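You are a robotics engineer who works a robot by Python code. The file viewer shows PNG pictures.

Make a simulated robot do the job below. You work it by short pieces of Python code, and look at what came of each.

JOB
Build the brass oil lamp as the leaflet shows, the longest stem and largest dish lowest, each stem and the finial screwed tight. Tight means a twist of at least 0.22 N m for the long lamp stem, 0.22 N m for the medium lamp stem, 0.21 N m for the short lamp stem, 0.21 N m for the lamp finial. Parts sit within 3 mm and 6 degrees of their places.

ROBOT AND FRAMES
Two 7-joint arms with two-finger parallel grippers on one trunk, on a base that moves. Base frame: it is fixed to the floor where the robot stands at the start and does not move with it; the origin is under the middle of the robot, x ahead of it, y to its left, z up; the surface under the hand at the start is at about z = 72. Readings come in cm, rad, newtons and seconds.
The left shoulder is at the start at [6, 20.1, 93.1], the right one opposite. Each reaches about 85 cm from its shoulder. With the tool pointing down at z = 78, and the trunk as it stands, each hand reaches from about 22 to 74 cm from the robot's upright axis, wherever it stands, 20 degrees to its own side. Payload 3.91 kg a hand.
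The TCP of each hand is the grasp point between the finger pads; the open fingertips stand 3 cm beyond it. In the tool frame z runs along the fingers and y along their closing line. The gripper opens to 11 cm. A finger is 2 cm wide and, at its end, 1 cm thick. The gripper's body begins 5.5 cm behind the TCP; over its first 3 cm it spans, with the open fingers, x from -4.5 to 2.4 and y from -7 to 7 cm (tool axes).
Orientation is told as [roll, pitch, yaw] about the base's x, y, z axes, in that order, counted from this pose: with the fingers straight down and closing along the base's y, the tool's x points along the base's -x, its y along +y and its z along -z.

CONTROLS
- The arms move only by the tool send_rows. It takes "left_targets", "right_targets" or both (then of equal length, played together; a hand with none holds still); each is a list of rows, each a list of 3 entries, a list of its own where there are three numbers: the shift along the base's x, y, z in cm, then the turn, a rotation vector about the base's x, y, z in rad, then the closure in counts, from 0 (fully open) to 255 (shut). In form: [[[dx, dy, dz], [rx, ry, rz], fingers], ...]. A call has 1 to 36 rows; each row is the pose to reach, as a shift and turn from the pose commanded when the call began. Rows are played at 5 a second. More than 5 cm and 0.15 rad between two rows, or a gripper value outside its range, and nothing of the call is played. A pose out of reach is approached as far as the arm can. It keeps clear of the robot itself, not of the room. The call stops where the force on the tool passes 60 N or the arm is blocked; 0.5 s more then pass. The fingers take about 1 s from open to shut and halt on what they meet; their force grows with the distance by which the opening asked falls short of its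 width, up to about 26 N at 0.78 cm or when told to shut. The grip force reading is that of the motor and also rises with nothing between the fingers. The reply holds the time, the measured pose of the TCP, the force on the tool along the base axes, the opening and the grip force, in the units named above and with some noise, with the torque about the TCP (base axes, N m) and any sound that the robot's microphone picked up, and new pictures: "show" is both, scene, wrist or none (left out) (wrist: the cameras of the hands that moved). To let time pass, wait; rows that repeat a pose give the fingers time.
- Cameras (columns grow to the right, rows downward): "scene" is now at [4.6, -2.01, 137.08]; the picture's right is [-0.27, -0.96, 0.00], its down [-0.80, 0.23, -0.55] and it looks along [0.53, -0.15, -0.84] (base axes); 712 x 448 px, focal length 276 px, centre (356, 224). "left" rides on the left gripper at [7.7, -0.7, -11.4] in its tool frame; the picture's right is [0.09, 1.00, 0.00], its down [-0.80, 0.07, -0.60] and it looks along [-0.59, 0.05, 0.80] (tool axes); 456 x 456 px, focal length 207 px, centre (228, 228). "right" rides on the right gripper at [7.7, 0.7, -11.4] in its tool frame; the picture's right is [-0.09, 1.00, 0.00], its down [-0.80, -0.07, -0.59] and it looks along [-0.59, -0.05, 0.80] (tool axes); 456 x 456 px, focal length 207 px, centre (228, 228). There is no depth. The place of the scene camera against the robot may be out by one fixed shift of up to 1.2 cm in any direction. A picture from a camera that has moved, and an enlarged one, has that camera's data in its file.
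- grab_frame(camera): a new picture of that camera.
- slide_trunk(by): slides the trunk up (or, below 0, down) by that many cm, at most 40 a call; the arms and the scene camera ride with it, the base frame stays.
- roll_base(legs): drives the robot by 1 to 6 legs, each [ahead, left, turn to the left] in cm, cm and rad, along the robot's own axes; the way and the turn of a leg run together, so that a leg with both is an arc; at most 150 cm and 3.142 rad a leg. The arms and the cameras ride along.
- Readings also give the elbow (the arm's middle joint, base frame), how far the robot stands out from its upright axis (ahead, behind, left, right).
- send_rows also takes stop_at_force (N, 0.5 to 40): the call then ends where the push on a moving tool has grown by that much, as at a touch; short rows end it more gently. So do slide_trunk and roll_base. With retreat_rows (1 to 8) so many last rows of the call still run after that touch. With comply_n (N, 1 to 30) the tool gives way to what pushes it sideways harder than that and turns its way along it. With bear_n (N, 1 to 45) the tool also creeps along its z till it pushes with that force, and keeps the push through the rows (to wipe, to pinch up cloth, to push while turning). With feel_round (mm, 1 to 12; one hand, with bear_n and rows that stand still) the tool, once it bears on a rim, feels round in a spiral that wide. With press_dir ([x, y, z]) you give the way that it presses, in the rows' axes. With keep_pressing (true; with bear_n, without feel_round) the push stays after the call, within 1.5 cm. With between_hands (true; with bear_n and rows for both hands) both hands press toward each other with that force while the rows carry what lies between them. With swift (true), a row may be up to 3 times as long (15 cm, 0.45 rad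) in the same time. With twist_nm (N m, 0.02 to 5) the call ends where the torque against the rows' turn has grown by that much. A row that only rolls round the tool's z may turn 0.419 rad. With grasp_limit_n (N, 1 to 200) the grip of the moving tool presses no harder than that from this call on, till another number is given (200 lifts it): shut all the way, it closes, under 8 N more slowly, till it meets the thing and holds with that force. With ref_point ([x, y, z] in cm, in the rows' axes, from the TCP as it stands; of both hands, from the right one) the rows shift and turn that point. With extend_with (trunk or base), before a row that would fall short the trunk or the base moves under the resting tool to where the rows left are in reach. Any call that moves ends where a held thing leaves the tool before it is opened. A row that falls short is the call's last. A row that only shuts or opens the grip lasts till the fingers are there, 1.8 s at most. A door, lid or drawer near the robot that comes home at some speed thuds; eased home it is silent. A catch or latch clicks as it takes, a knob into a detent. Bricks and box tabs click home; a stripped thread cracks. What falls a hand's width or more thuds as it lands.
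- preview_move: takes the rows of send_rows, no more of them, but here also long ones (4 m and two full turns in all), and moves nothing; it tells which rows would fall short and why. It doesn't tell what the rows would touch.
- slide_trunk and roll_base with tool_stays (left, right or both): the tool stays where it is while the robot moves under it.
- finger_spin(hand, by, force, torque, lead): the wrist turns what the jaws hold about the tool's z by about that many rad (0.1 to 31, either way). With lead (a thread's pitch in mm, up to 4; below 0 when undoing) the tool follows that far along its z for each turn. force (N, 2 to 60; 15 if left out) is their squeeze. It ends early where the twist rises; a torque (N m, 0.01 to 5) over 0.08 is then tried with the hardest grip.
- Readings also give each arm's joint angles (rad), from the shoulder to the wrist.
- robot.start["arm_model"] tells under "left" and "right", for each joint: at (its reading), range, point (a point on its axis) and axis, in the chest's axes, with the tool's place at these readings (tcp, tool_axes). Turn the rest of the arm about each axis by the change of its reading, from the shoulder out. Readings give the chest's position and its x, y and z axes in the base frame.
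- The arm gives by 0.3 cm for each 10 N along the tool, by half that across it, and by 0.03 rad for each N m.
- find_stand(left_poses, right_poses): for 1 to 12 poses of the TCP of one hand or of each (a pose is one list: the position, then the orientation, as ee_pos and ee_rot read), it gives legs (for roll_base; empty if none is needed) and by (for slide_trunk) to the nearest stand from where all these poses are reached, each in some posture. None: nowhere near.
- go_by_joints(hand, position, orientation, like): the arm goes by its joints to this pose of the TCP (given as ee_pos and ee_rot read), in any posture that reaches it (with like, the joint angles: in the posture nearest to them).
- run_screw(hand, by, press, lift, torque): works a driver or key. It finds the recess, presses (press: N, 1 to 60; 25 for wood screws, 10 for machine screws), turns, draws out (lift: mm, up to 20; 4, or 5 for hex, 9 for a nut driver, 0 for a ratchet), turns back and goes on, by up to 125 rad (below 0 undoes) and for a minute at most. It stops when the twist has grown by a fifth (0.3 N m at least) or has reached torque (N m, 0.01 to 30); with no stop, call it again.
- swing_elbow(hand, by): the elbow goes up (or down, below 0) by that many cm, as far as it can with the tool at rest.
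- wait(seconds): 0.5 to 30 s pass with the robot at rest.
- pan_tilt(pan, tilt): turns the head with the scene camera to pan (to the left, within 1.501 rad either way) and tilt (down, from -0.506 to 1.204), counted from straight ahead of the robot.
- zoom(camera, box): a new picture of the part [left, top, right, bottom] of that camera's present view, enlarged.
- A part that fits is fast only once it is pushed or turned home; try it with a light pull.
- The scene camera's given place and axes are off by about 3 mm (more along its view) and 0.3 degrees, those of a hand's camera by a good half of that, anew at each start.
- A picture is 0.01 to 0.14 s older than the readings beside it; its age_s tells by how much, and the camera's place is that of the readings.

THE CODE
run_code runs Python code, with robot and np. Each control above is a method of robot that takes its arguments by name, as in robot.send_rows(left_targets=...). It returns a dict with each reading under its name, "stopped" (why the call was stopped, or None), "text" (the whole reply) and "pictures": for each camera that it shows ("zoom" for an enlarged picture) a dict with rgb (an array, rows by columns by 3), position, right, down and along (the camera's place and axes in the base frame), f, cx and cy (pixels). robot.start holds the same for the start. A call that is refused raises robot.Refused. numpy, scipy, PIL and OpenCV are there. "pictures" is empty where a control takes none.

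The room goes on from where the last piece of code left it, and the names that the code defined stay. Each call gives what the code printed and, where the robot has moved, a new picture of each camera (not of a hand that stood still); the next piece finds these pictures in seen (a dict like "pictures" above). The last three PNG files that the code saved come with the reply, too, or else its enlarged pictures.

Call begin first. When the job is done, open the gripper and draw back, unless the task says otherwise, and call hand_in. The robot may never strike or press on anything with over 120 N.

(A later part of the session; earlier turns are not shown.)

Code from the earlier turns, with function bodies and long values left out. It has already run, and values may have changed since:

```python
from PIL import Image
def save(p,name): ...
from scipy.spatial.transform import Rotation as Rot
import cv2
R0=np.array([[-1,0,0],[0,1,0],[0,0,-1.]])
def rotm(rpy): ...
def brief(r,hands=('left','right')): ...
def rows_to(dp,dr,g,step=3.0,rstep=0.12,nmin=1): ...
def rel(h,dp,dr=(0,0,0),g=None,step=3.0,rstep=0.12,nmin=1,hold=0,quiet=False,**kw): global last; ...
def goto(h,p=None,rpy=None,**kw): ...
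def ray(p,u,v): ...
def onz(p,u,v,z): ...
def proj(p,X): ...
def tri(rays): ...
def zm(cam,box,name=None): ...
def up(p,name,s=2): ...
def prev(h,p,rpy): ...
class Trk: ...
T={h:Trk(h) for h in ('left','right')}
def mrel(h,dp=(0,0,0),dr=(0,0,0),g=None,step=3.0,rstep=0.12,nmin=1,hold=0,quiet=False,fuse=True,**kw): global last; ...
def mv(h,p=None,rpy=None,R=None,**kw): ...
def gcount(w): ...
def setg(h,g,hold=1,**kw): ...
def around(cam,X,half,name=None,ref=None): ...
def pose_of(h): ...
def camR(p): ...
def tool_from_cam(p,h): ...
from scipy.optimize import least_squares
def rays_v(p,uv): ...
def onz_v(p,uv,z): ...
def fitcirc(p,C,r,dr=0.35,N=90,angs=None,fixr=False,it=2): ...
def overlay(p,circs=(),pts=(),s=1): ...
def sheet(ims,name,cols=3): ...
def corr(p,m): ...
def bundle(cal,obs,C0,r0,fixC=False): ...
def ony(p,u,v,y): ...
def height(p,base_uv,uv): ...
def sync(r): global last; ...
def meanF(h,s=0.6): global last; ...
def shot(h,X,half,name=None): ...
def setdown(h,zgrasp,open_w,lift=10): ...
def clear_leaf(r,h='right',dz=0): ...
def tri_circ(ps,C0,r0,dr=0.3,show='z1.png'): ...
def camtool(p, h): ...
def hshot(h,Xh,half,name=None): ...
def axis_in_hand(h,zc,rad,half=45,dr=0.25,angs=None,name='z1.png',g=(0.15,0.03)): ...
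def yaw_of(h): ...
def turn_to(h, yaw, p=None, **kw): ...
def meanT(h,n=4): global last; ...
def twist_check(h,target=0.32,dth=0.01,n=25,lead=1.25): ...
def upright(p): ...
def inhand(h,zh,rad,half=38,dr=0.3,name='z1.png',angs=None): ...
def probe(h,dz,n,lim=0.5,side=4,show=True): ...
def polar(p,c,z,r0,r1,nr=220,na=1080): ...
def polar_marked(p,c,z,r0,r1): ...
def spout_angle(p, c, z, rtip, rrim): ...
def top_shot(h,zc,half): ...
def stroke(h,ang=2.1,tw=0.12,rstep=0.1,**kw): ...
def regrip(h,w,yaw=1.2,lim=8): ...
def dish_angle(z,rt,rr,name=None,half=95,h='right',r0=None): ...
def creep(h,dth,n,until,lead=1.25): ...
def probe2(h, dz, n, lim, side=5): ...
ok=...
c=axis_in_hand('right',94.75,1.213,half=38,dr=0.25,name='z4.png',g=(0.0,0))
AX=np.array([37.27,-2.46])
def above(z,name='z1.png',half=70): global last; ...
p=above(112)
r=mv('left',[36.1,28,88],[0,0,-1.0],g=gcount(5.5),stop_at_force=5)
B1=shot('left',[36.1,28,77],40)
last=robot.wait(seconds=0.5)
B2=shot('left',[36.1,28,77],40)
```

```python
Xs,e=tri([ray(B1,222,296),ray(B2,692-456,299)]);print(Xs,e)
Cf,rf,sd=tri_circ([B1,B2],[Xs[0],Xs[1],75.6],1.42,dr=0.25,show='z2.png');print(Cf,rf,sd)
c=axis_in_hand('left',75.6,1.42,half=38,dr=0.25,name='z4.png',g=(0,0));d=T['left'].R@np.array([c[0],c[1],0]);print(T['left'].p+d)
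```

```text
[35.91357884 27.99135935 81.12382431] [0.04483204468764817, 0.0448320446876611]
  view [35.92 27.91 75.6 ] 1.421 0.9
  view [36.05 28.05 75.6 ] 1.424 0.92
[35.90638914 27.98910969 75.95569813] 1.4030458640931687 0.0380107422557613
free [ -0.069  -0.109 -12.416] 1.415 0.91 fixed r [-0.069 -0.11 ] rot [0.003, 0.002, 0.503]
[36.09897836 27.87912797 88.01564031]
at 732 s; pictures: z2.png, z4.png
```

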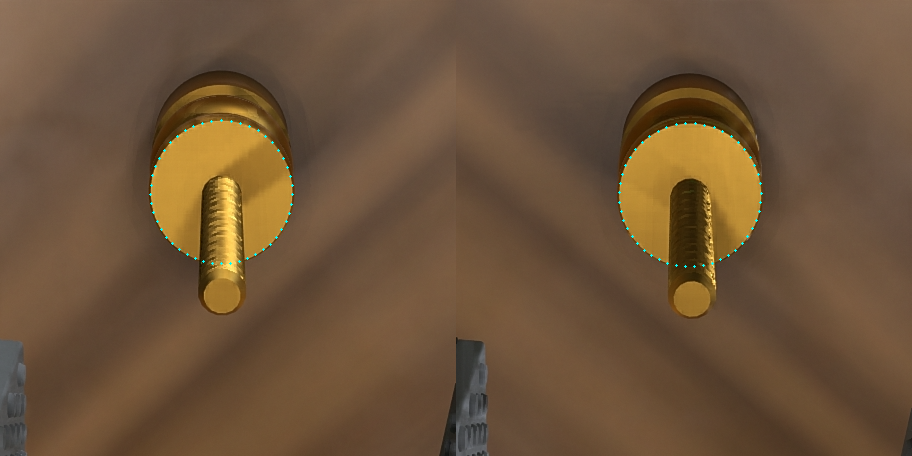

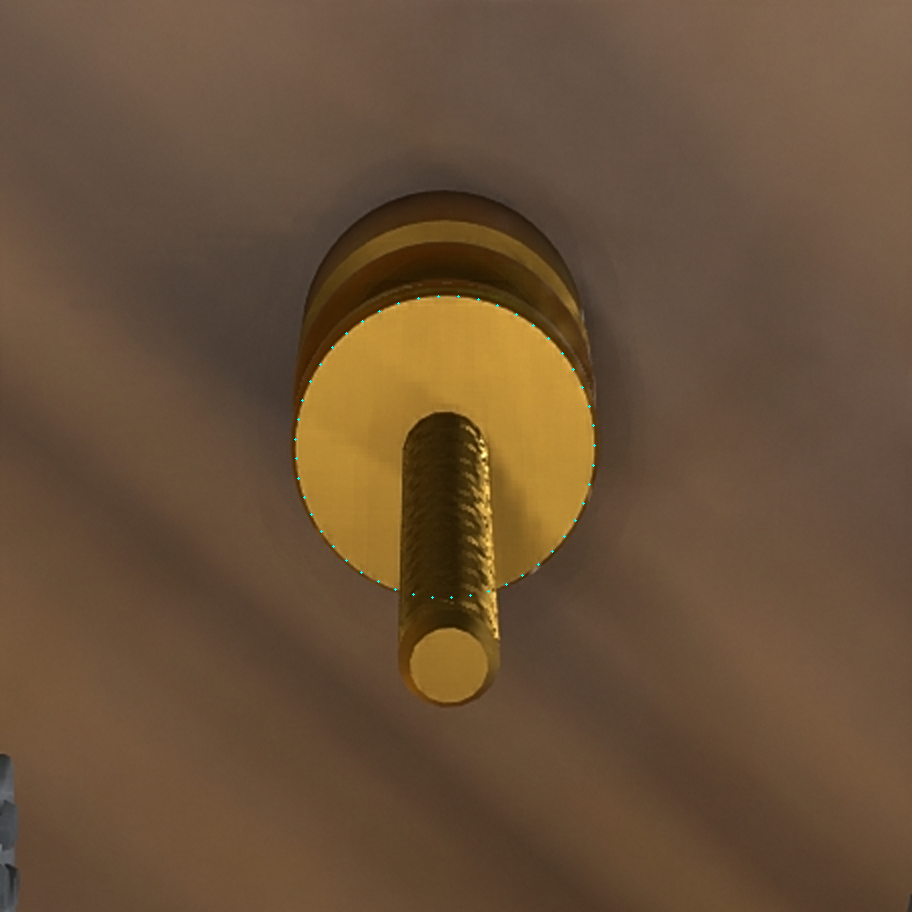

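```python
turn_to('left',0,[35.97,27.95,85],g=gcount(4.6))
r=mv('left',[None,None,76.1],step=0.5,stop_at_force=3.5);print(r['left_joint angles'],r['left_elbow'])
if not r['stopped']:
    setg('left',255,hold=3)
    mrel('left',[0,0,4],step=1,quiet=True);print(meanF('left'))
    Cs=inhand('left',75.75-76.1,1.41,half=45)
    prev('left',[37.27,-2.46,101],[0,0,0]);prev('left',[37.27,-2.46,101],[0,0,-2.0])
```

```text
t=737.0 stopped=None
 left pos [35.97, 28.07, 76.01] rot [-0.001, 0.003, -0.001] F [-0.1, -0.7, 0.4] T [0.02, 0.02, 0.0] gap 4.61 gf 0.0
   cmd [35.98 27.96 76.09] err [-0.01  0.12 -0.09]
[-2.066, -0.757, -2.049, 2.14, -1.269, 1.084, 0.801] [16.89, 47.91, 111.35]
t=738.4 stopped=None
 left pos [35.96, 28.06, 75.99] rot [-0.001, 0.005, -0.001] F [-0.2, -0.4, 0.5] T [-0.01, -0.01, 0.03] gap 2.9 gf 26.0
   cmd [35.98 27.96 76.09] err [-0.02  0.1  -0.1 ]
[-0.02 -0.14 -2.06]
in hand [ 0.04   0.014 -0.35 ] 1.419 0.48
left [37.27, -2.46, 101] [0, 0, 0] -> left hand would fall short: row 1 (row 1: joint 1 at its end (1 is at the shoulder); short by 25.3 cm and 0.0 rad; another posture of the arm reaches the last pose; with extend_with the robot looks for a place from which the rows are in reach)
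left [37.27, -2.46, 101] [0, 0, -2.0] -> left hand would fall short: row 1 (row 1: joint 1 at its end (1 is at the shoulder); short by 25.2 cm and 1.379 rad; another posture of the arm reaches the last pose; with extend_with the robot looks for a place from which the rows are in reach)
at 740 s; pictures: scene, left, z1.png
```

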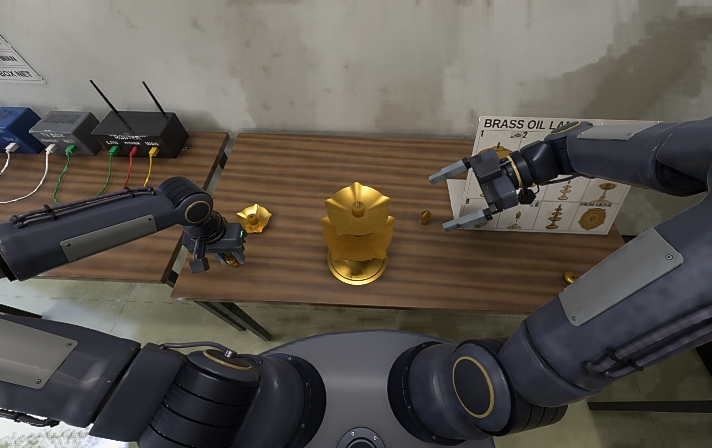

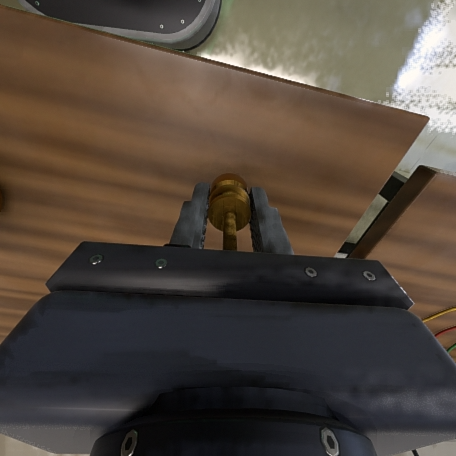

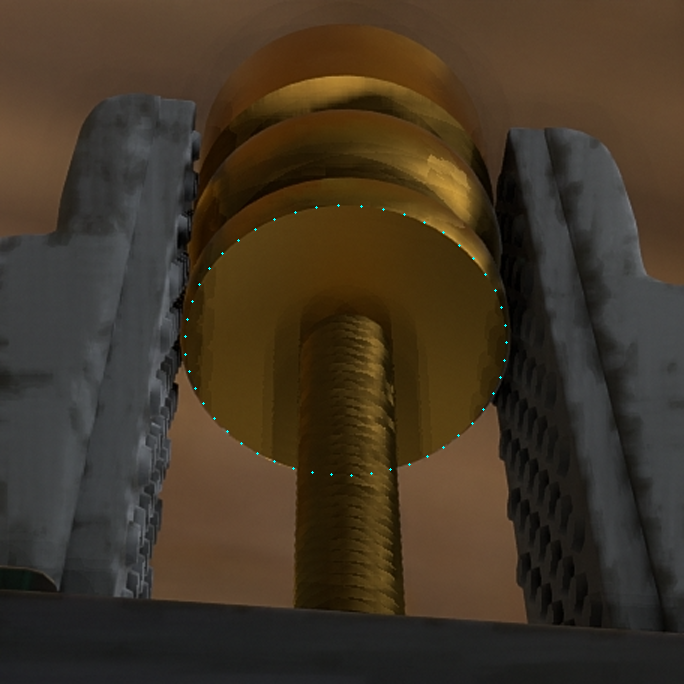

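```python
r=mv('left',[41,33,109],[0,0,0],step=2.5);print(r['left_joint angles'],r['left_elbow'])
try:
    r=robot.go_by_joints(hand='left',position=[42,33,110],orientation=[0,0,0],like=[0.061,0.166,-0.037,1.241,-0.346,1.691,-0.145])
    last=r;T['left'].reset(r);brief(r,('left',));print(r['left_joint angles'],r['left_elbow'])
except robot.Refused as e: print('refused',e)
Cs=inhand('left',75.75-76.1,1.41,half=45)
prev('left',[37.27,-2.46,101],[0,0,0]);prev('left',[37.27,-2.46,101],[0,0,-2.0]);prev('left',[37.27,-2.46,101],[0,0,1.0])
```

```text
t=743.1 stopped=None
 left pos [40.85, 33.27, 109.03] rot [-0.001, 0.006, 0.0] F [-0.3, 0.1, -2.5] T [0.0, 0.01, -0.02] gap 2.9 gf 26.1
   cmd [ 40.99  33.02 109.  ] err [-0.15  0.27  0.03]
[-2.094, -0.389, -1.66, 1.339, -0.737, 1.862, 0.272] [12.07, 41.2, 120.65]
refused it found no way there; nothing moved
in hand [-0.113  0.034 -0.35 ] 1.52 0.39
left [37.27, -2.46, 101] [0, 0, 0] -> left hand would fall short: row 1 (row 1: joint 1 at its end (1 is at the shoulder); short by 27.6 cm and 0.0 rad; another posture of the arm reaches the last pose; with extend_with the robot looks for a place from which the rows are in reach)
left [37.27, -2.46, 101] [0, 0, -2.0] -> left hand would fall short: row 1 (row 1: joint 1 at its end (1 is at the shoulder); short by 27.4 cm and 1.484 rad; another posture of the arm reaches the last pose; with extend_with the robot looks for a place from which the rows are in reach)
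left [37.27, -2.46, 101] [0, 0, 1.0] -> left hand would fall short: row 1 (row 1: joint 1 at its end (1 is at the shoulder); short by 27.7 cm and 0.75 rad; another posture of the arm reaches the last pose; with extend_with the robot looks for a place from which the rows are in reach)
at 743 s; pictures: scene, left, z1.png
```

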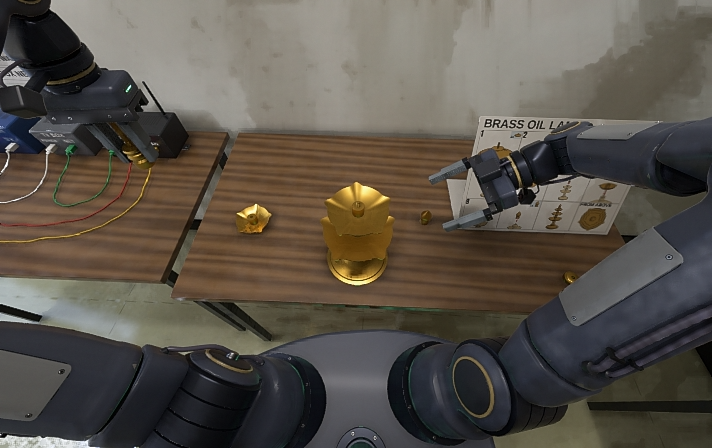

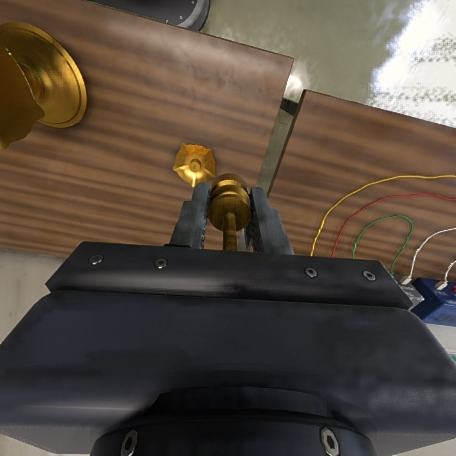

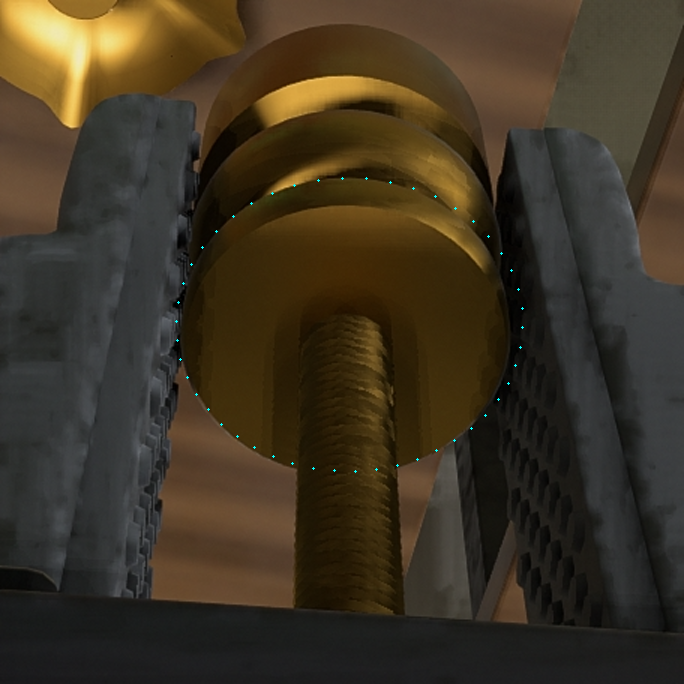

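```python
r=robot.swing_elbow(hand='left',by=8);last=r;brief(r,('left',));print(r['left_joint angles'],r['left_elbow']);print(r['text'].split('head pan')[1])
prev('left',[37.27,-2.46,101],[0,0,0])
```

```text
t=744.1 stopped=None
 left pos [40.86, 33.22, 109.02] rot [-0.001, 0.004, 0.0] F [-0.2, -0.2, -2.5] T [-0.04, 0.01, -0.01] gap 2.9 gf 26.2
[-2.231, -0.234, -2.011, 1.34, -0.562, 1.754, 0.129] [10.46, 37.13, 124.27]
, tilt: [-0.072, 0.99]
left [37.27, -2.46, 101] [0, 0, 0] -> left hand would fall short: row 1 (row 1: joint 1 at its end (1 is at the shoulder); short by 27.5 cm and 0.0 rad; another posture of the arm reaches the last pose; with extend_with the robot looks for a place from which the rows are in reach)
at 744 s; pictures: scene
```

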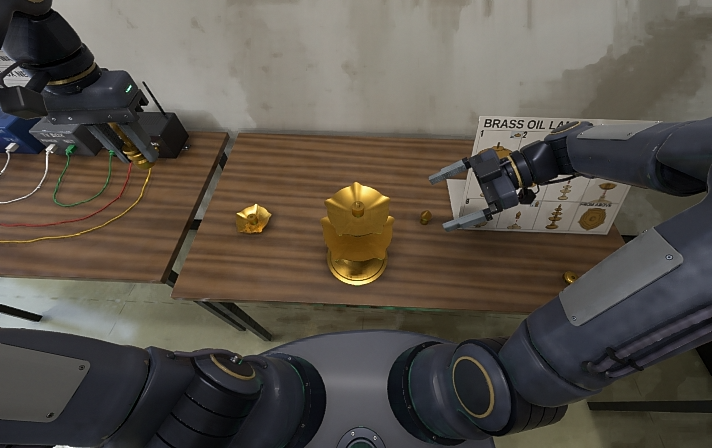

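```python
AM=robot.start['arm_model']
def fk(h,q,r=None):
    m=AM[h];r=r or last
    Rr=np.eye(3);t=np.zeros(3);el=None
    for i in range(7):
        if i==3: el=Rr@np.array(m['point'][3])+t
        a=np.array(m['axis'][i]);a/=np.linalg.norm(a);p=np.array(m['point'][i])
        Ri=Rot.from_rotvec(a*(q[i]-m['at'][i])).as_matrix()
        t=t+Rr@(p-Ri@p);Rr=Rr@Ri
    Cc=np.array(r['chest axes']).T;c=np.array(r['chest position'])
    Rt=Cc@Rr@np.array(m['tool_axes']).T
    return Cc@(Rr@np.array(m['tcp'])+t)+c,Rot.from_matrix(Rt@R0.T).as_euler('xyz'),Cc@el+c
q0=np.array(last['left_joint angles']);print(fk('left',q0))
def ik(h,p,rpy,q0,fix={}):
    def f(q):
        P,e,_=fk(h,q); return np.concatenate([P-p,30*Rot.from_matrix(rotm(e)@rotm(rpy).T).as_rotvec(),0.02*(q-q0),[30*(q[k]-v) for k,v in fix.items()]])
    s=least_squares(f,q0);return s.x,np.abs(s.fun[:6]).max()
# a pose with joint 2 at zero: elbow fixed by the shoulder's own axis
for P in ([41,33,109],[41,33,104],[44,30,104],[42,30,102],[40,33,102],[38,30,104]):
    q,e=ik('left',np.array(P),[0,0,0],q0,{1:0.0});print(P,q.round(2),round(e,2),fk('left',q)[2].round(1))
```

```text
(array([ 40.61559625,  33.08140407, 109.22896857]), array([-0.00039819,  0.00204678, -0.00045341]), array([ 10.22688348,  37.05683774, 124.10158965]))
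[41, 33, 109] [-3.13 -0.06 -3.15  1.42 -0.35  1.61 -0.04] 1.65 [  7.5  31.6 127. ]
[41, 33, 104] [-3.08 -0.06 -3.15  1.57 -0.35  1.46 -0.04] 1.64 [  7.5  31.7 127. ]
[44, 30, 104] [-3.16 -0.1  -3.14  1.55 -0.35  1.44  0.04] 2.74 [  8.9  31.4 126.9]
[42, 30, 102] [-3.14 -0.08 -3.15  1.63 -0.35  1.39  0.04] 2.08 [  8.1  31.5 127. ]
[40, 33, 102] [-6.19  0.05 -6.27  1.64 -0.35  1.4  -0.04] 1.36 [  7.1  31.7 127. ]
[38, 30, 104] [-3.17 -0.02 -3.16  1.64 -0.35  1.48  0.05] 0.55 [  6.1  31.5 127.1]
at 744 s; pictures: none, as the robot has not moved
```

```python
qa,e=ik('left',np.array([37.0,31.7,108]),[0,0,0],q0,{0:-2.1,1:-0.01});print(qa.round(2),e,fk('left',qa))
Pa,Ea,_=fk('left',qa)
qb,e=ik('left',np.array([39.0,31.7,108]),[0,0,0],qa+np.array([2.1,0.08,2.1,0,0,0,0]),{0:0.0});print(qb.round(2),e,fk('left',qb))
print([fk('left',q0+(qa-q0)*s)[0].round(1) for s in (0.25,0.5,0.75)])
print([fk('left',qa+(qb-qa)*s)[0].round(1) for s in (0.25,0.5,0.75)])
try:
    r=robot.go_by_joints(hand='left',position=Pa.tolist(),orientation=[0,0,0],like=qa.tolist())
    last=r;T['left'].reset(r);brief(r,('left',));print(r['left_joint angles'],r['left_elbow'])
    r=robot.go_by_joints(hand='left',position=[39.0,31.7,108],orientation=[0,0,0],like=qb.tolist())
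    last=r;T['left'].reset(r);brief(r,('left',));print(r['left_joint angles'],r['left_elbow'])
except robot.Refused as e: print('refused',e)
prev('left',[37.27,-2.46,101],[0,0,0]);prev('left',[37.27,-2.46,101],[0,0,-2.0]);prev('left',[37.27,-2.46,101],[0,0,1.0])
```

```text
[-2.1  -0.01 -2.08  1.52 -0.36  1.62  0.01] 0.14627076652170956 (array([ 36.85372923,  31.7008979 , 107.9928378 ]), array([-2.04350097e-05, -3.33213885e-03,  1.41097510e-06]), array([  5.62498994,  31.91199653, 126.96158211]))
[ 0.    0.07  0.01  1.45 -0.35  1.62 -0.01] 9.423368538818977e-07 (array([ 38.99999906,  31.69999936, 107.99999917]), array([ 1.90255767e-08, -2.22159624e-08,  5.73231368e-09]), array([  7.8371937 ,  31.50903344, 127.01748619]))
[array([ 39.6,  32.8, 109. ]), array([ 38.7,  32.4, 108.8]), array([ 37.7,  32.1, 108.4])]
[array([ 37. ,  31.7, 108.9]), array([ 37.5,  31.5, 109.1]), array([ 38.3,  31.4, 108.7])]
t=745.2 stopped=None
 left pos [37.0, 31.84, 108.0] rot [-0.001, 0.004, 0.0] F [0.4, -0.4, -1.8] T [-0.03, -0.02, 0.02] gap 2.9 gf 25.8
[-2.011, -0.01, -1.983, 1.52, -0.361, 1.625, 0.01] [5.18, 32.22, 126.66]
t=749.2 stopped=None
 left pos [38.92, 31.71, 107.96] rot [-0.003, 0.006, 0.0] F [0.2, 0.2, -1.7] T [0.01, -0.03, 0.01] gap 2.9 gf 26.0
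[-0.106, 0.066, -0.099, 1.456, -0.342, 1.623, -0.007] [7.8, 31.53, 126.88]
left [37.27, -2.46, 101] [0, 0, 0] -> every row is in reach
left [37.27, -2.46, 101] [0, 0, -2.0] -> every row is in reach
left [37.27, -2.46, 101] [0, 0, 1.0] -> every row is in reach
at 749 s; pictures: scene, left
```

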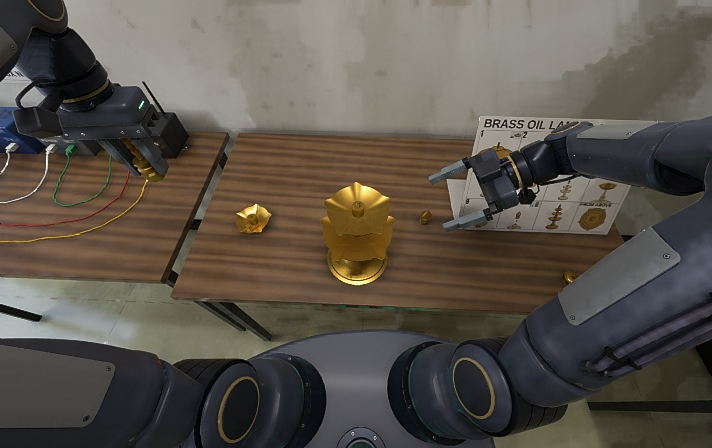

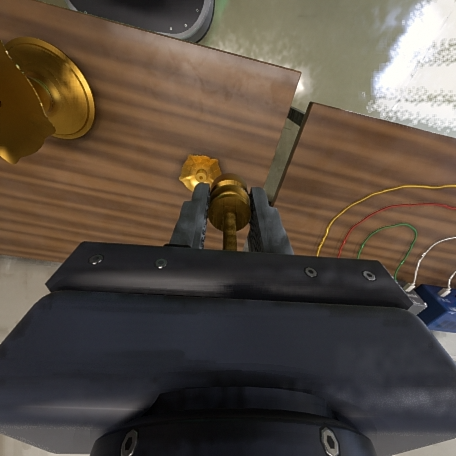

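```python
mv('left',[46,26,106],[0,0,0],quiet=True)
r=mv('left',[37.24,-2.46,105],[0,0,0],step=2.5,quiet=True);print(r['left_joint angles'],r['left_elbow'])
r=mv('left',[37.24,-2.46,100.8],[0,0,0],step=1);last=robot.wait(seconds=0.5)
c=axis_in_hand('left',94.7,1.213,half=40,dr=0.2,name='z1.png',angs=np.linspace(2.0,4.3,60),g=(0,0))
def side(h,z,name='z2.png'):
    Lv=shot(h,[AX[0],AX[1],z],38);im=overlay(Lv,pts=[[AX[0],AX[1],z+k] for k in (-2,0,2)],s=2)[::-1,::-1]
    Image.fromarray(np.clip(255*(im/255.)**0.7,0,255).astype(np.uint8)).save(name);return Lv
side('right',96);
```

```text
[-0.616, 0.466, 0.25, 1.426, -0.344, 1.532, 0.918] [17.64, 22.35, 126.55]
t=754.9 stopped=None
 left pos [37.26, -2.61, 100.88] rot [0.002, 0.003, 0.004] F [0.9, -0.1, -1.4] T [0.05, 0.0, 0.0] gap 2.9 gf 26.3
   cmd [ 37.25  -2.5  100.82] err [ 0.02 -0.15  0.08]
free [-0.02   0.025 -6.12 ] 1.197 0.98 fixed r [-0.001  0.024] rot [0.002, 0.003, 0.004]
at 755 s; pictures: scene, left, z1.png, z2.png
```

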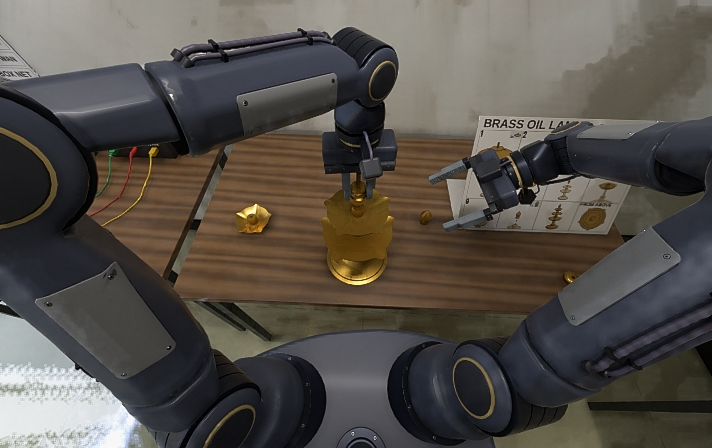

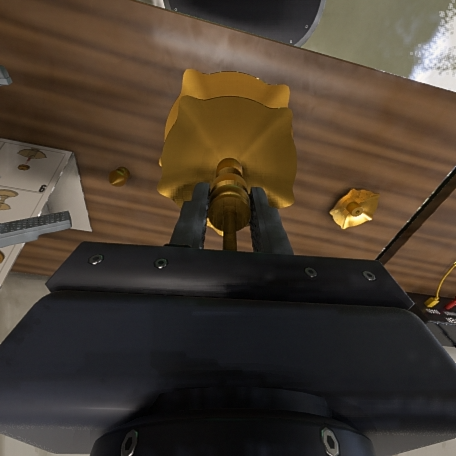

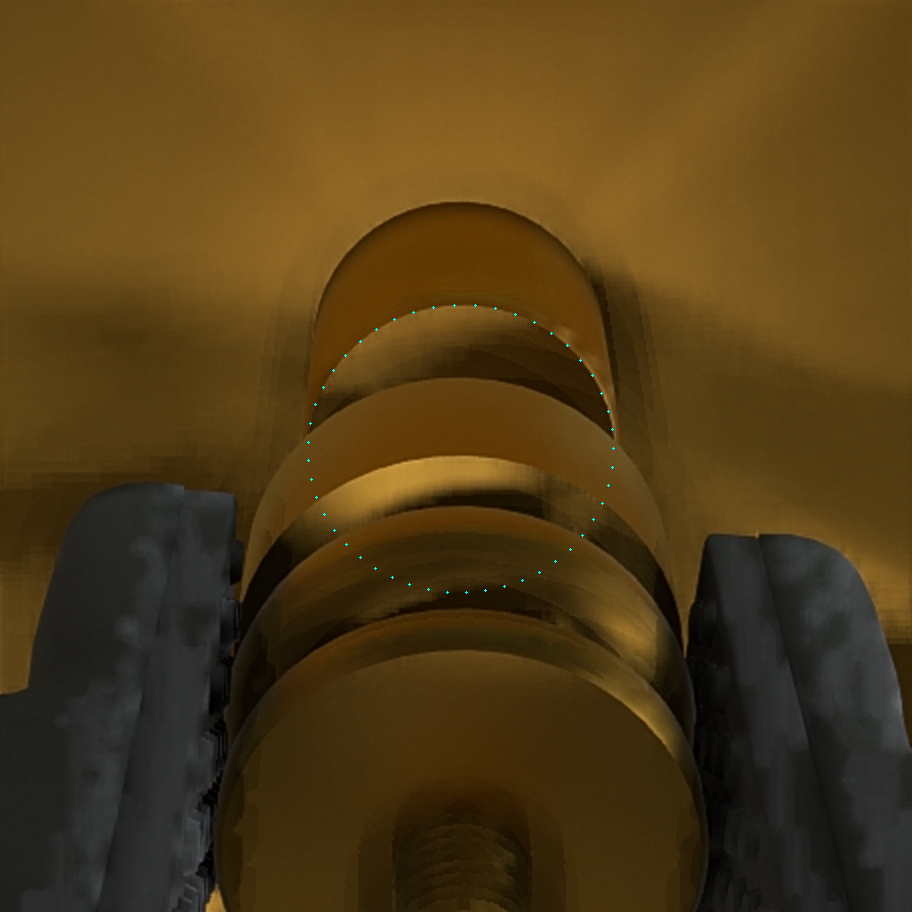

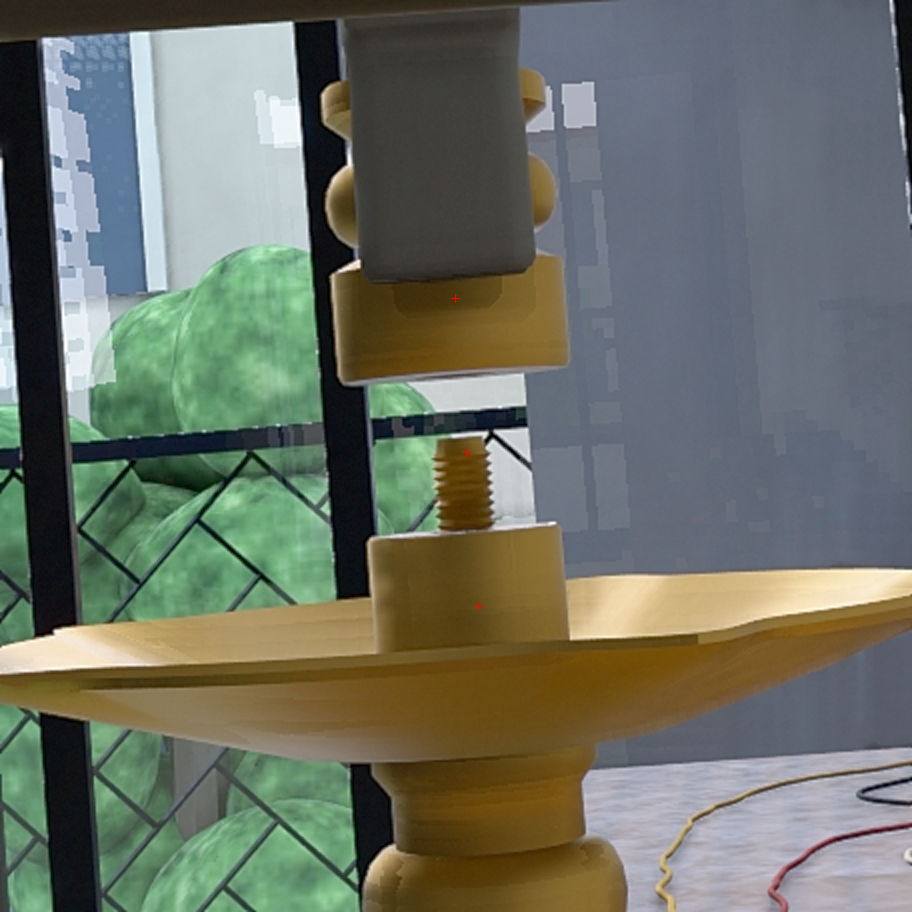

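```python
mrel('left',[0,0,-0.55],step=0.2,fuse=False,quiet=True)
ok=probe2('left',-0.12,14,lim=0.0)
side('right',95.5,'z1.png')
if not ok and T['left'].p[2]<99.6 and np.hypot(*last['left_mean force'][:2])<5:
    r=stroke('left',ang=2.0);print(r['left_joint angles'],r['left_elbow'])
    print(meanF('left'))
    mrel('left',[0,0,0.3],fuse=False,quiet=True);print('pull',meanF('left'),last['left_ee_pos'])
    mrel('left',[0,0,-0.25],fuse=False,quiet=True);print(meanF('left'),last['left_ee_pos'])
```

```text
[ 37.25  -2.5  100.15] [37.28, -2.44, 100.1] [-0.26 -0.34 -2.19]
[ 37.25  -2.5  100.03] [37.43, -2.48, 99.95] [-0.16 -0.08 -2.12]
[37.25 -2.5  99.91] [37.37, -2.54, 100.02] [-0.13  0.   -1.12]
[37.25 -2.5  99.79] [37.16, -2.4, 99.76] [ 0.03 -0.19 -2.33]
[37.25 -2.5  99.67] [37.39, -2.55, 99.75] [ 0.61  0.23 -1.82]
[37.25 -2.5  99.55] [37.22, -2.45, 99.57] [ 0.24 -0.44 -2.4 ]
[37.25 -2.5  99.43] [37.22, -2.36, 99.53] [-0.82 -0.47 -2.02]
[37.25 -2.5  99.31] [37.34, -2.45, 99.42] [-0.42 -0.82 -2.09]
[37.25 -2.5  99.19] [37.34, -2.46, 99.29] [-1.4  -1.76  0.02]
stroke 2.0 None [37.37, -2.43, 99.25] F [-0.9, -1.2, 1.1] T [-0.01, -0.01, 0.01]
[-0.305, 0.555, 0.642, 1.576, -0.539, 1.435, -0.922] [22.73, 25.02, 124.06]
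[-0.14 -1.55  1.99]
pull [-0.79 -1.81 -6.57] [37.37, -2.43, 99.25]
[-0.76 -1.42 -2.28] [37.37, -2.43, 99.25]
at 773 s; pictures: scene, left, z1.png
```

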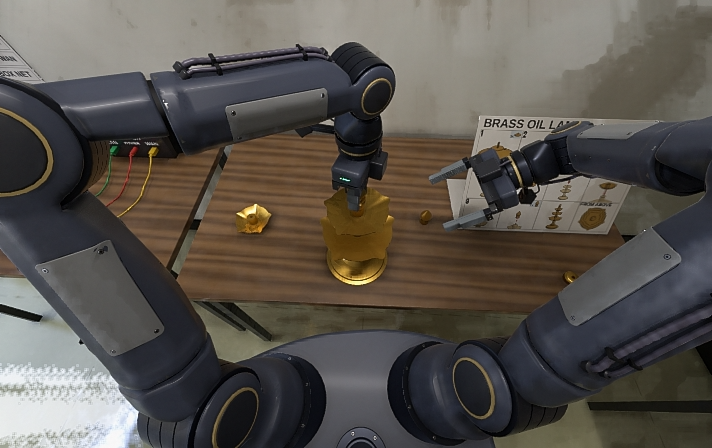

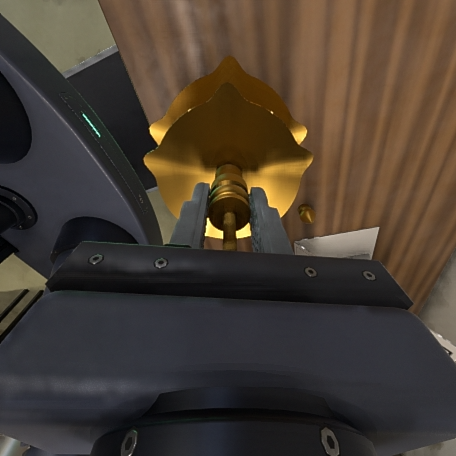

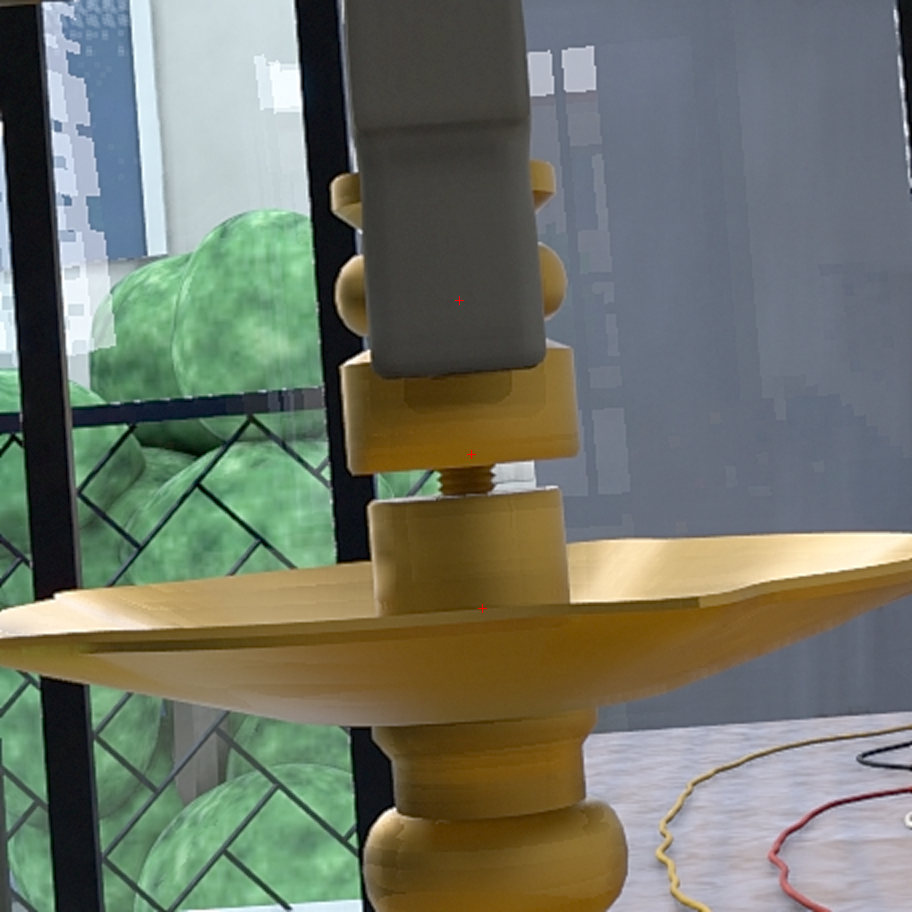

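```python
mrel('left',[-0.01,-0.02,0],fuse=False,quiet=True)
gaps=[]
for k in range(11):
    regrip('left',2.95,yaw=0.1,lim=10)
    r=stroke('left',rstep=0.1,tw=0.13)
    gaps.append(upright(shot('right',[AX[0],AX[1],95],38))[150:330,100:350])
    if r['stopped']: break
sheet(gaps,'z1.png',4);print(last['left_gripper_force'],last['left_joint angles'])
```

```text
stroke 2.1 None [37.29, -2.52, 99.27] F [0.1, -1.9, 2.5] T [-0.04, 0.03, 0.04]
stroke 2.1 None [37.3, -2.36, 99.3] F [0.1, -1.3, 0.0] T [-0.06, -0.06, 0.05]
stroke 2.1 None [37.36, -2.48, 99.04] F [-0.3, -1.6, 0.1] T [-0.06, -0.06, 0.01]
stroke 2.1 None [37.35, -2.43, 99.11] F [-0.4, -1.5, 2.1] T [-0.05, -0.02, 0.05]
stroke 2.1 None [37.24, -2.51, 98.99] F [2.1, -1.1, -0.8] T [0.0, -0.05, 0.05]
stroke 2.1 None [37.15, -2.51, 99.04] F [-3.6, -1.1, 2.2] T [0.0, 0.12, 0.01]
stroke 2.1 None [37.35, -2.38, 98.98] F [-1.1, -1.8, 2.6] T [-0.04, -0.01, 0.02]
stroke 2.1 None [37.2, -2.48, 98.87] F [0.0, -1.6, 0.0] T [-0.08, 0.02, 0.09]
stroke 0.25 stopped in row 3 (left hand): the torque grew by the amount asked; the commanded pose is now the measured one [37.3, -2.47, 98.87] F [-1.0, -0.1, -0.4] T [-0.03, 0.02, -0.04]
9.9 [-0.576, 0.496, 0.239, 1.581, -0.36, 1.356, 0.784]
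at 852 s; pictures: scene, left, z1.png
```

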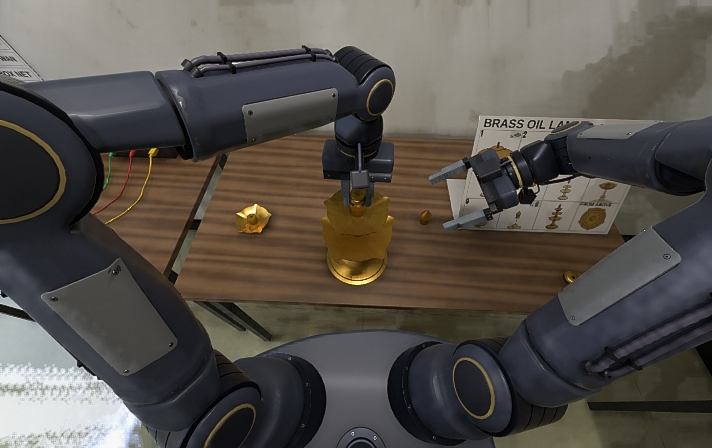

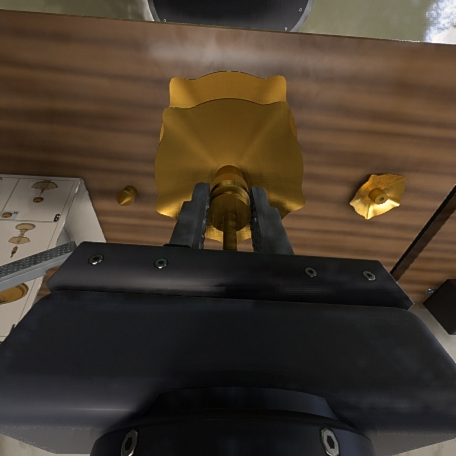

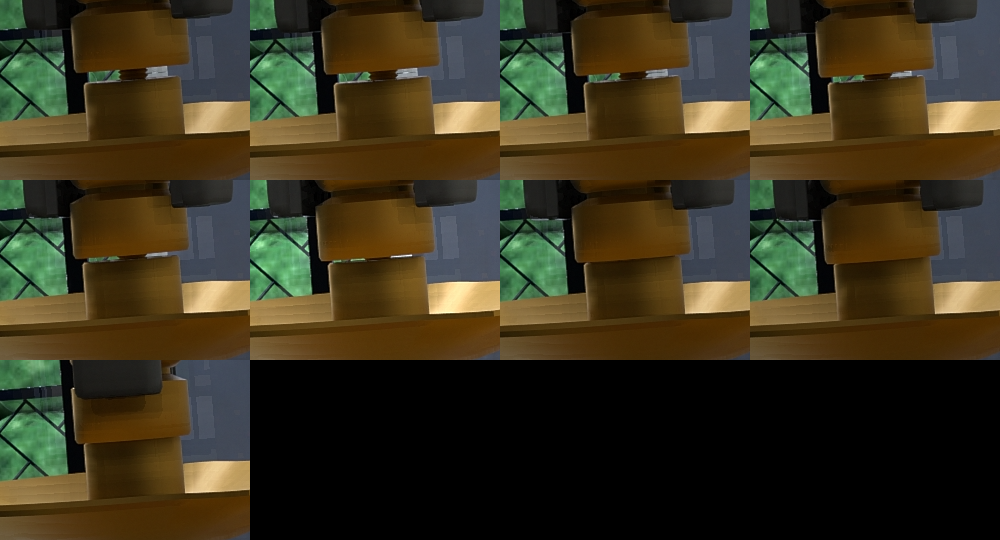

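```python
setg('left',255,hold=2,quiet=True,grasp_limit_n=200);print(last['left_gripper_force'])
def tighten(h,target,dth=0.03,n=30):
    ts=[]
    for i in range(n):
        r=mrel(h,[0,0,-dth*0.125/6.283],[0,0,-dth],fuse=False,quiet=True)
        ts.append(r[h+'_torque'][2])
        est=ts[-1] if len(ts)<4 else np.mean(ts[-4:])+1.5*dth*0.42
        print(i,'Tz',ts[-1],'est',round(est,3),'F',r[h+'_force'],'yaw',r[h+'_ee_rot'][2])
        if (len(ts)>=4 and est>=target) or ts[-1]>target+0.07 or r['stopped']: break
tighten('left',0.35)
```

```text
25.3
0 Tz 0.15 est 0.15 F [0.0, 2.3, 0.0] yaw -0.167
1 Tz 0.11 est 0.11 F [0.2, 1.8, 1.0] yaw -0.198
2 Tz 0.17 est 0.17 F [-0.1, 1.6, 1.6] yaw -0.229
3 Tz 0.18 est 0.171 F [-0.9, 0.7, 1.1] yaw -0.258
4 Tz 0.2 est 0.184 F [-0.6, -1.3, -0.9] yaw -0.288
5 Tz 0.16 est 0.196 F [0.0, 1.7, -0.3] yaw -0.32
6 Tz 0.2 est 0.204 F [-0.1, 1.7, 0.2] yaw -0.347
7 Tz 0.24 est 0.219 F [-0.2, 1.6, 0.6] yaw -0.376
8 Tz 0.28 est 0.239 F [0.4, 2.2, 0.3] yaw -0.405
9 Tz 0.26 est 0.264 F [-0.5, 2.2, 0.0] yaw -0.435
10 Tz 0.27 est 0.281 F [-0.1, 1.2, -0.1] yaw -0.463
11 Tz 0.28 est 0.291 F [0.3, 2.2, -0.2] yaw -0.494
12 Tz 0.26 est 0.286 F [0.9, 0.6, -0.3] yaw -0.526
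13 Tz 0.29 est 0.294 F [-0.5, 1.4, 0.0] yaw -0.555
14 Tz 0.27 est 0.294 F [-1.1, 2.4, 0.0] yaw -0.581
15 Tz 0.3 est 0.299 F [0.2, 2.4, 0.2] yaw -0.614
16 Tz 0.32 est 0.314 F [-0.5, 1.0, 0.2] yaw -0.643
17 Tz 0.34 est 0.326 F [0.3, 2.4, 0.6] yaw -0.671
18 Tz 0.29 est 0.331 F [0.2, 0.9, 0.0] yaw -0.706
19 Tz 0.28 est 0.326 F [-0.7, 1.0, -0.2] yaw -0.735
20 Tz 0.27 est 0.314 F [-0.6, 1.7, -0.3] yaw -0.764
21 Tz 0.21 est 0.281 F [2.1, 1.2, -0.1] yaw -0.8
22 Tz 0.16 est 0.249 F [0.1, 0.5, 0.4] yaw -0.83
23 Tz 0.19 est 0.226 F [-0.3, 0.0, 0.2] yaw -0.86
24 Tz 0.2 est 0.209 F [-0.5, -1.0, -0.7] yaw -0.89
25 Tz 0.14 est 0.191 F [-1.2, -1.2, -0.3] yaw -0.924
26 Tz 0.13 est 0.184 F [0.2, -1.1, 0.3] yaw -0.952
27 Tz 0.11 est 0.164 F [-0.3, -1.8, 2.6] yaw -0.979
28 Tz 0.09 est 0.136 F [-0.6, -0.6, 1.4] yaw -1.012
29 Tz 0.07 est 0.119 F [-0.2, -0.5, 1.8] yaw -1.039
at 867 s; pictures: scene, left
```

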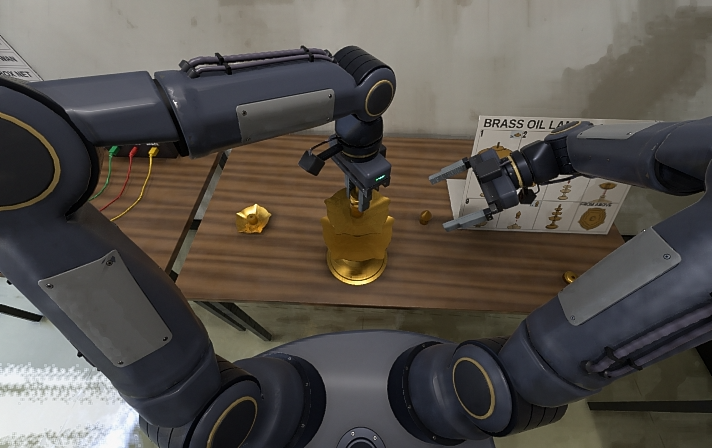

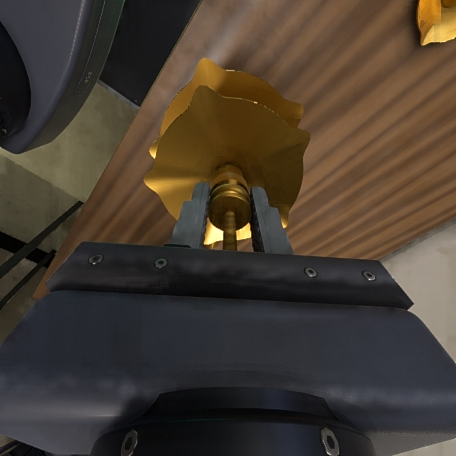

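```python
print(last['text'])
side('right',96,'z1.png')
zm('left',[178,150,282,254],'z2.png')
p=top_shot('left',90,105)
sheet([polar_marked(p,AX,86.0,7.2,10),polar_marked(p,AX,93.9,5.5,8)],'z3.png',1)
```

```text
time: 866.6
left_ee_pos: [37.21, -2.41, 98.8]
left_ee_rot: [-0.002, 0.005, -1.039]
left_force: [-0.2, -0.5, 1.8]
left_torque: [-0.01, -0.04, 0.07]
left_finger_gap: 2.92
left_gripper_force: 25.7
left_joint angles: [-0.461, 0.517, 0.407, 1.58, -0.435, 1.382, -0.044]
left_elbow: [20.8, 23.16, 125.46]
right_ee_pos: [37.24, -21.09, 95.79]
right_ee_rot: [0.003, -0.993, 1.573]
right_force: [-0.2, 0.0, -0.7]
right_torque: [0.02, 0.0, -0.03]
right_finger_gap: 10.95
right_gripper_force: 0.0
right_joint angles: [-0.075, 0.246, -0.534, 1.881, 0.693, 1.436, -2.278]
right_elbow: [13.56, -30.73, 126.54]
left joints allow a turn about the tool's z of: [3.491, -3.316]
trunk travel left (down, up): [-39.7, 19.3]
robot x, y, heading: [-0.1, -0.15, -0.0]
stands out: [44.8, 28.7, 30.1, 44.1]
chest position: [-0.37, -0.07, 95.23]
chest axes: [[1.0, -0.0016, -0.0014], [0.0016, 1.0, 0.0008], [0.0014, -0.0008, 1.0]]
head pan, tilt: [-0.072, 0.99]
at 867 s; pictures: z1.png, z2.png, z3.png
```

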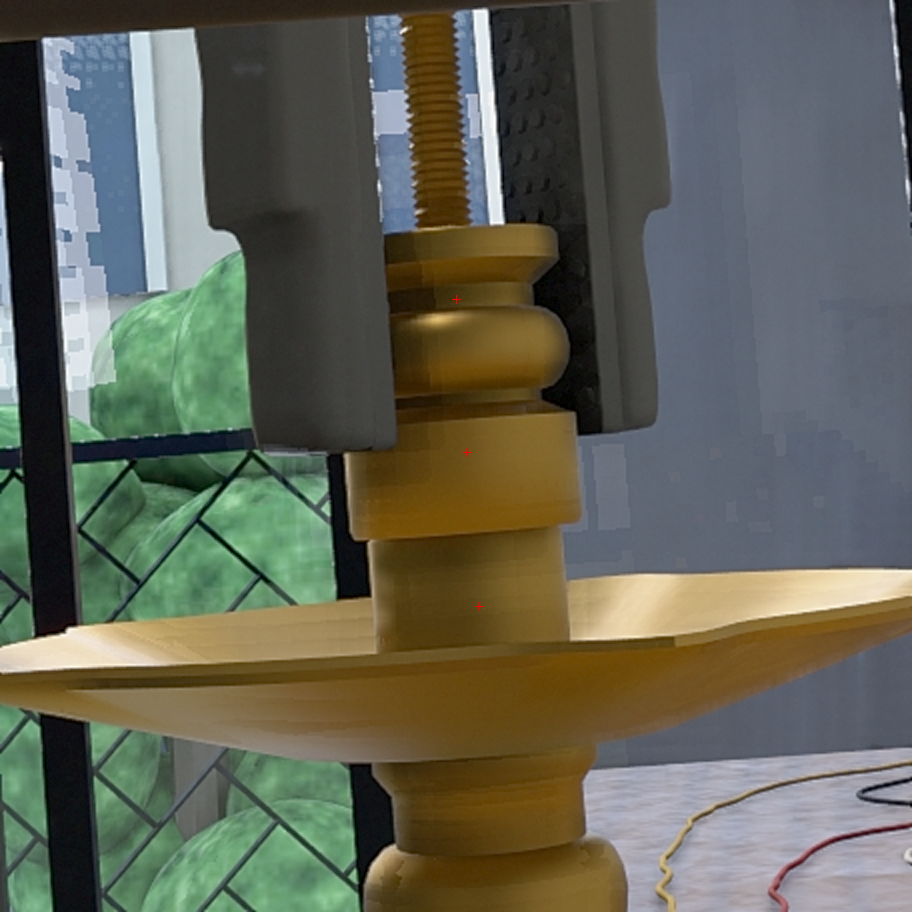

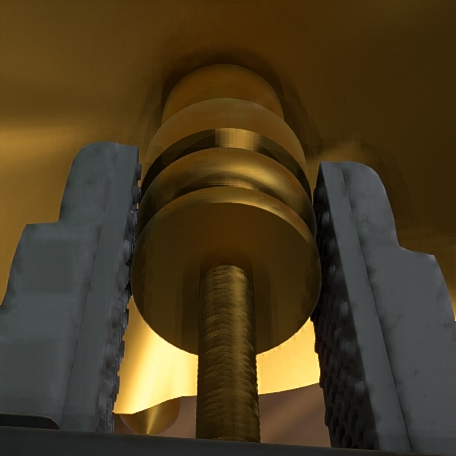

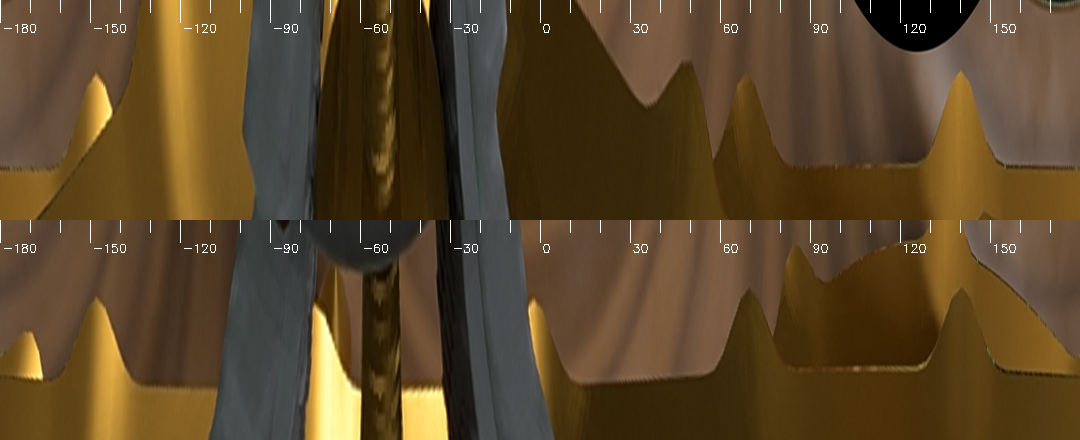

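```python
print(meanT('left',2))
setg('left',gcount(4.0),hold=1,quiet=True)
print('open',meanT('left',2))
mrel('left',[0,0,0],[0,0,0.9],rstep=0.3,quiet=True,fuse=False)
r=setg('left',255,hold=3)
print(meanT('left',2))
for i in range(8):
    r=mrel('left',[0,0,0],[0,0,-0.008],fuse=False,quiet=True)
    print(i,r['left_torque'],r['left_force'],r['left_ee_rot'][2],r['left_finger_gap'],r['left_gripper_force'])
    if r['left_torque'][2]>0.24: break
```

```text
(array([ 0.005, -0.02 ,  0.09 ]), array([-0.325, -1.33 ,  1.915]))
open (array([-0.01 ,  0.015,  0.015]), array([ 0.   , -0.21 , -0.225]))
t=872.4 stopped=None
 left pos [37.24, -2.38, 98.76] rot [-0.001, 0.004, -0.146] F [0.0, 0.1, 0.7] T [-0.02, -0.02, -0.04] gap 2.95 gf 25.8
   cmd [37.24 -2.52 98.84] err [ 0.    0.14 -0.08]
(array([0.04 , 0.   , 0.015]), array([-0.055,  1.   ,  0.42 ]))
0 [-0.02, 0.04, 0.18] [-0.8, 1.1, 0.1] -0.148 2.95 25.8
1 [0.0, 0.05, 0.17] [0.2, 1.6, -0.5] -0.148 2.95 25.7
2 [0.01, 0.01, 0.21] [-0.2, 2.1, 0.8] -0.16 2.95 26.3
3 [0.01, 0.0, 0.23] [0.8, 2.7, 0.2] -0.166 2.95 25.5
4 [-0.02, 0.0, 0.22] [-0.3, 3.5, -0.6] -0.182 2.95 26.3
5 [-0.08, -0.01, 0.17] [2.4, 0.6, 0.6] -0.185 2.95 26.3
6 [-0.03, -0.01, 0.23] [-0.2, 0.3, -0.2] -0.197 2.95 25.7
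7 [0.0, 0.01, 0.22] [0.0, 1.7, -0.3] -0.199 2.95 25.7
at 877 s; pictures: scene, left
```

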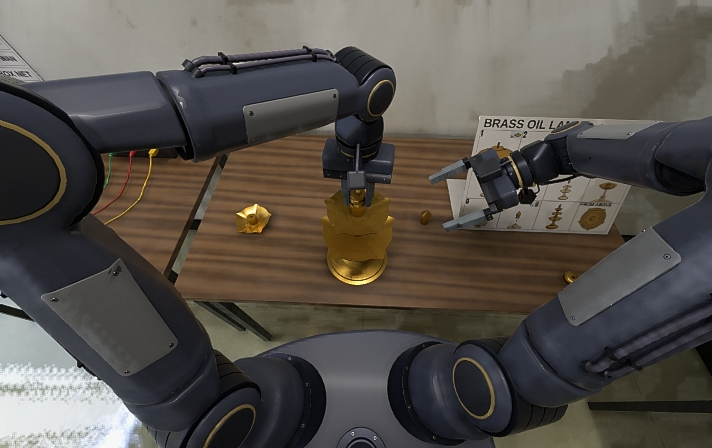

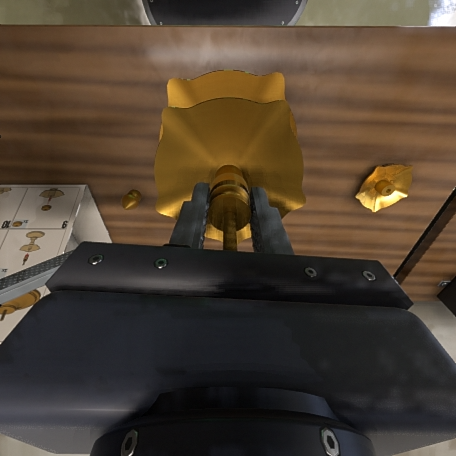

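```python
def sweep(h,dth,n,cap=0.37):
    out=[]
    for i in range(n):
        r=mrel(h,[0,0,0],[0,0,-dth],fuse=False,quiet=True)
        out.append((r[h+'_ee_rot'][2],r[h+'_torque'][2],r[h+'_finger_gap']));print(out[-1])
        if r[h+'_torque'][2]>cap or r['stopped']: break
    return out
o=sweep('left',0.025,30)
```

```text
(-0.23, 0.21, 2.95)
(-0.253, 0.17, 2.96)
(-0.28, 0.18, 2.96)
(-0.301, 0.17, 2.96)
(-0.324, 0.17, 2.96)
(-0.354, 0.14, 2.93)
(-0.374, 0.18, 2.93)
(-0.403, 0.15, 2.92)
(-0.428, 0.16, 2.92)
(-0.451, 0.16, 2.92)
(-0.476, 0.25, 2.91)
(-0.499, 0.21, 2.91)
(-0.523, 0.28, 2.91)
(-0.548, 0.22, 2.9)
(-0.578, 0.23, 2.9)
(-0.601, 0.18, 2.9)
(-0.626, 0.26, 2.9)
(-0.649, 0.29, 2.91)
(-0.675, 0.26, 2.91)
(-0.697, 0.27, 2.91)
(-0.721, 0.31, 2.92)
(-0.75, 0.3, 2.94)
(-0.775, 0.22, 2.95)
(-0.801, 0.19, 2.95)
(-0.821, 0.26, 2.95)
(-0.85, 0.25, 2.95)
(-0.877, 0.23, 2.95)
(-0.897, 0.22, 2.95)
(-0.925, 0.17, 2.96)
(-0.955, 0.14, 2.95)
at 891 s; pictures: scene, left
```

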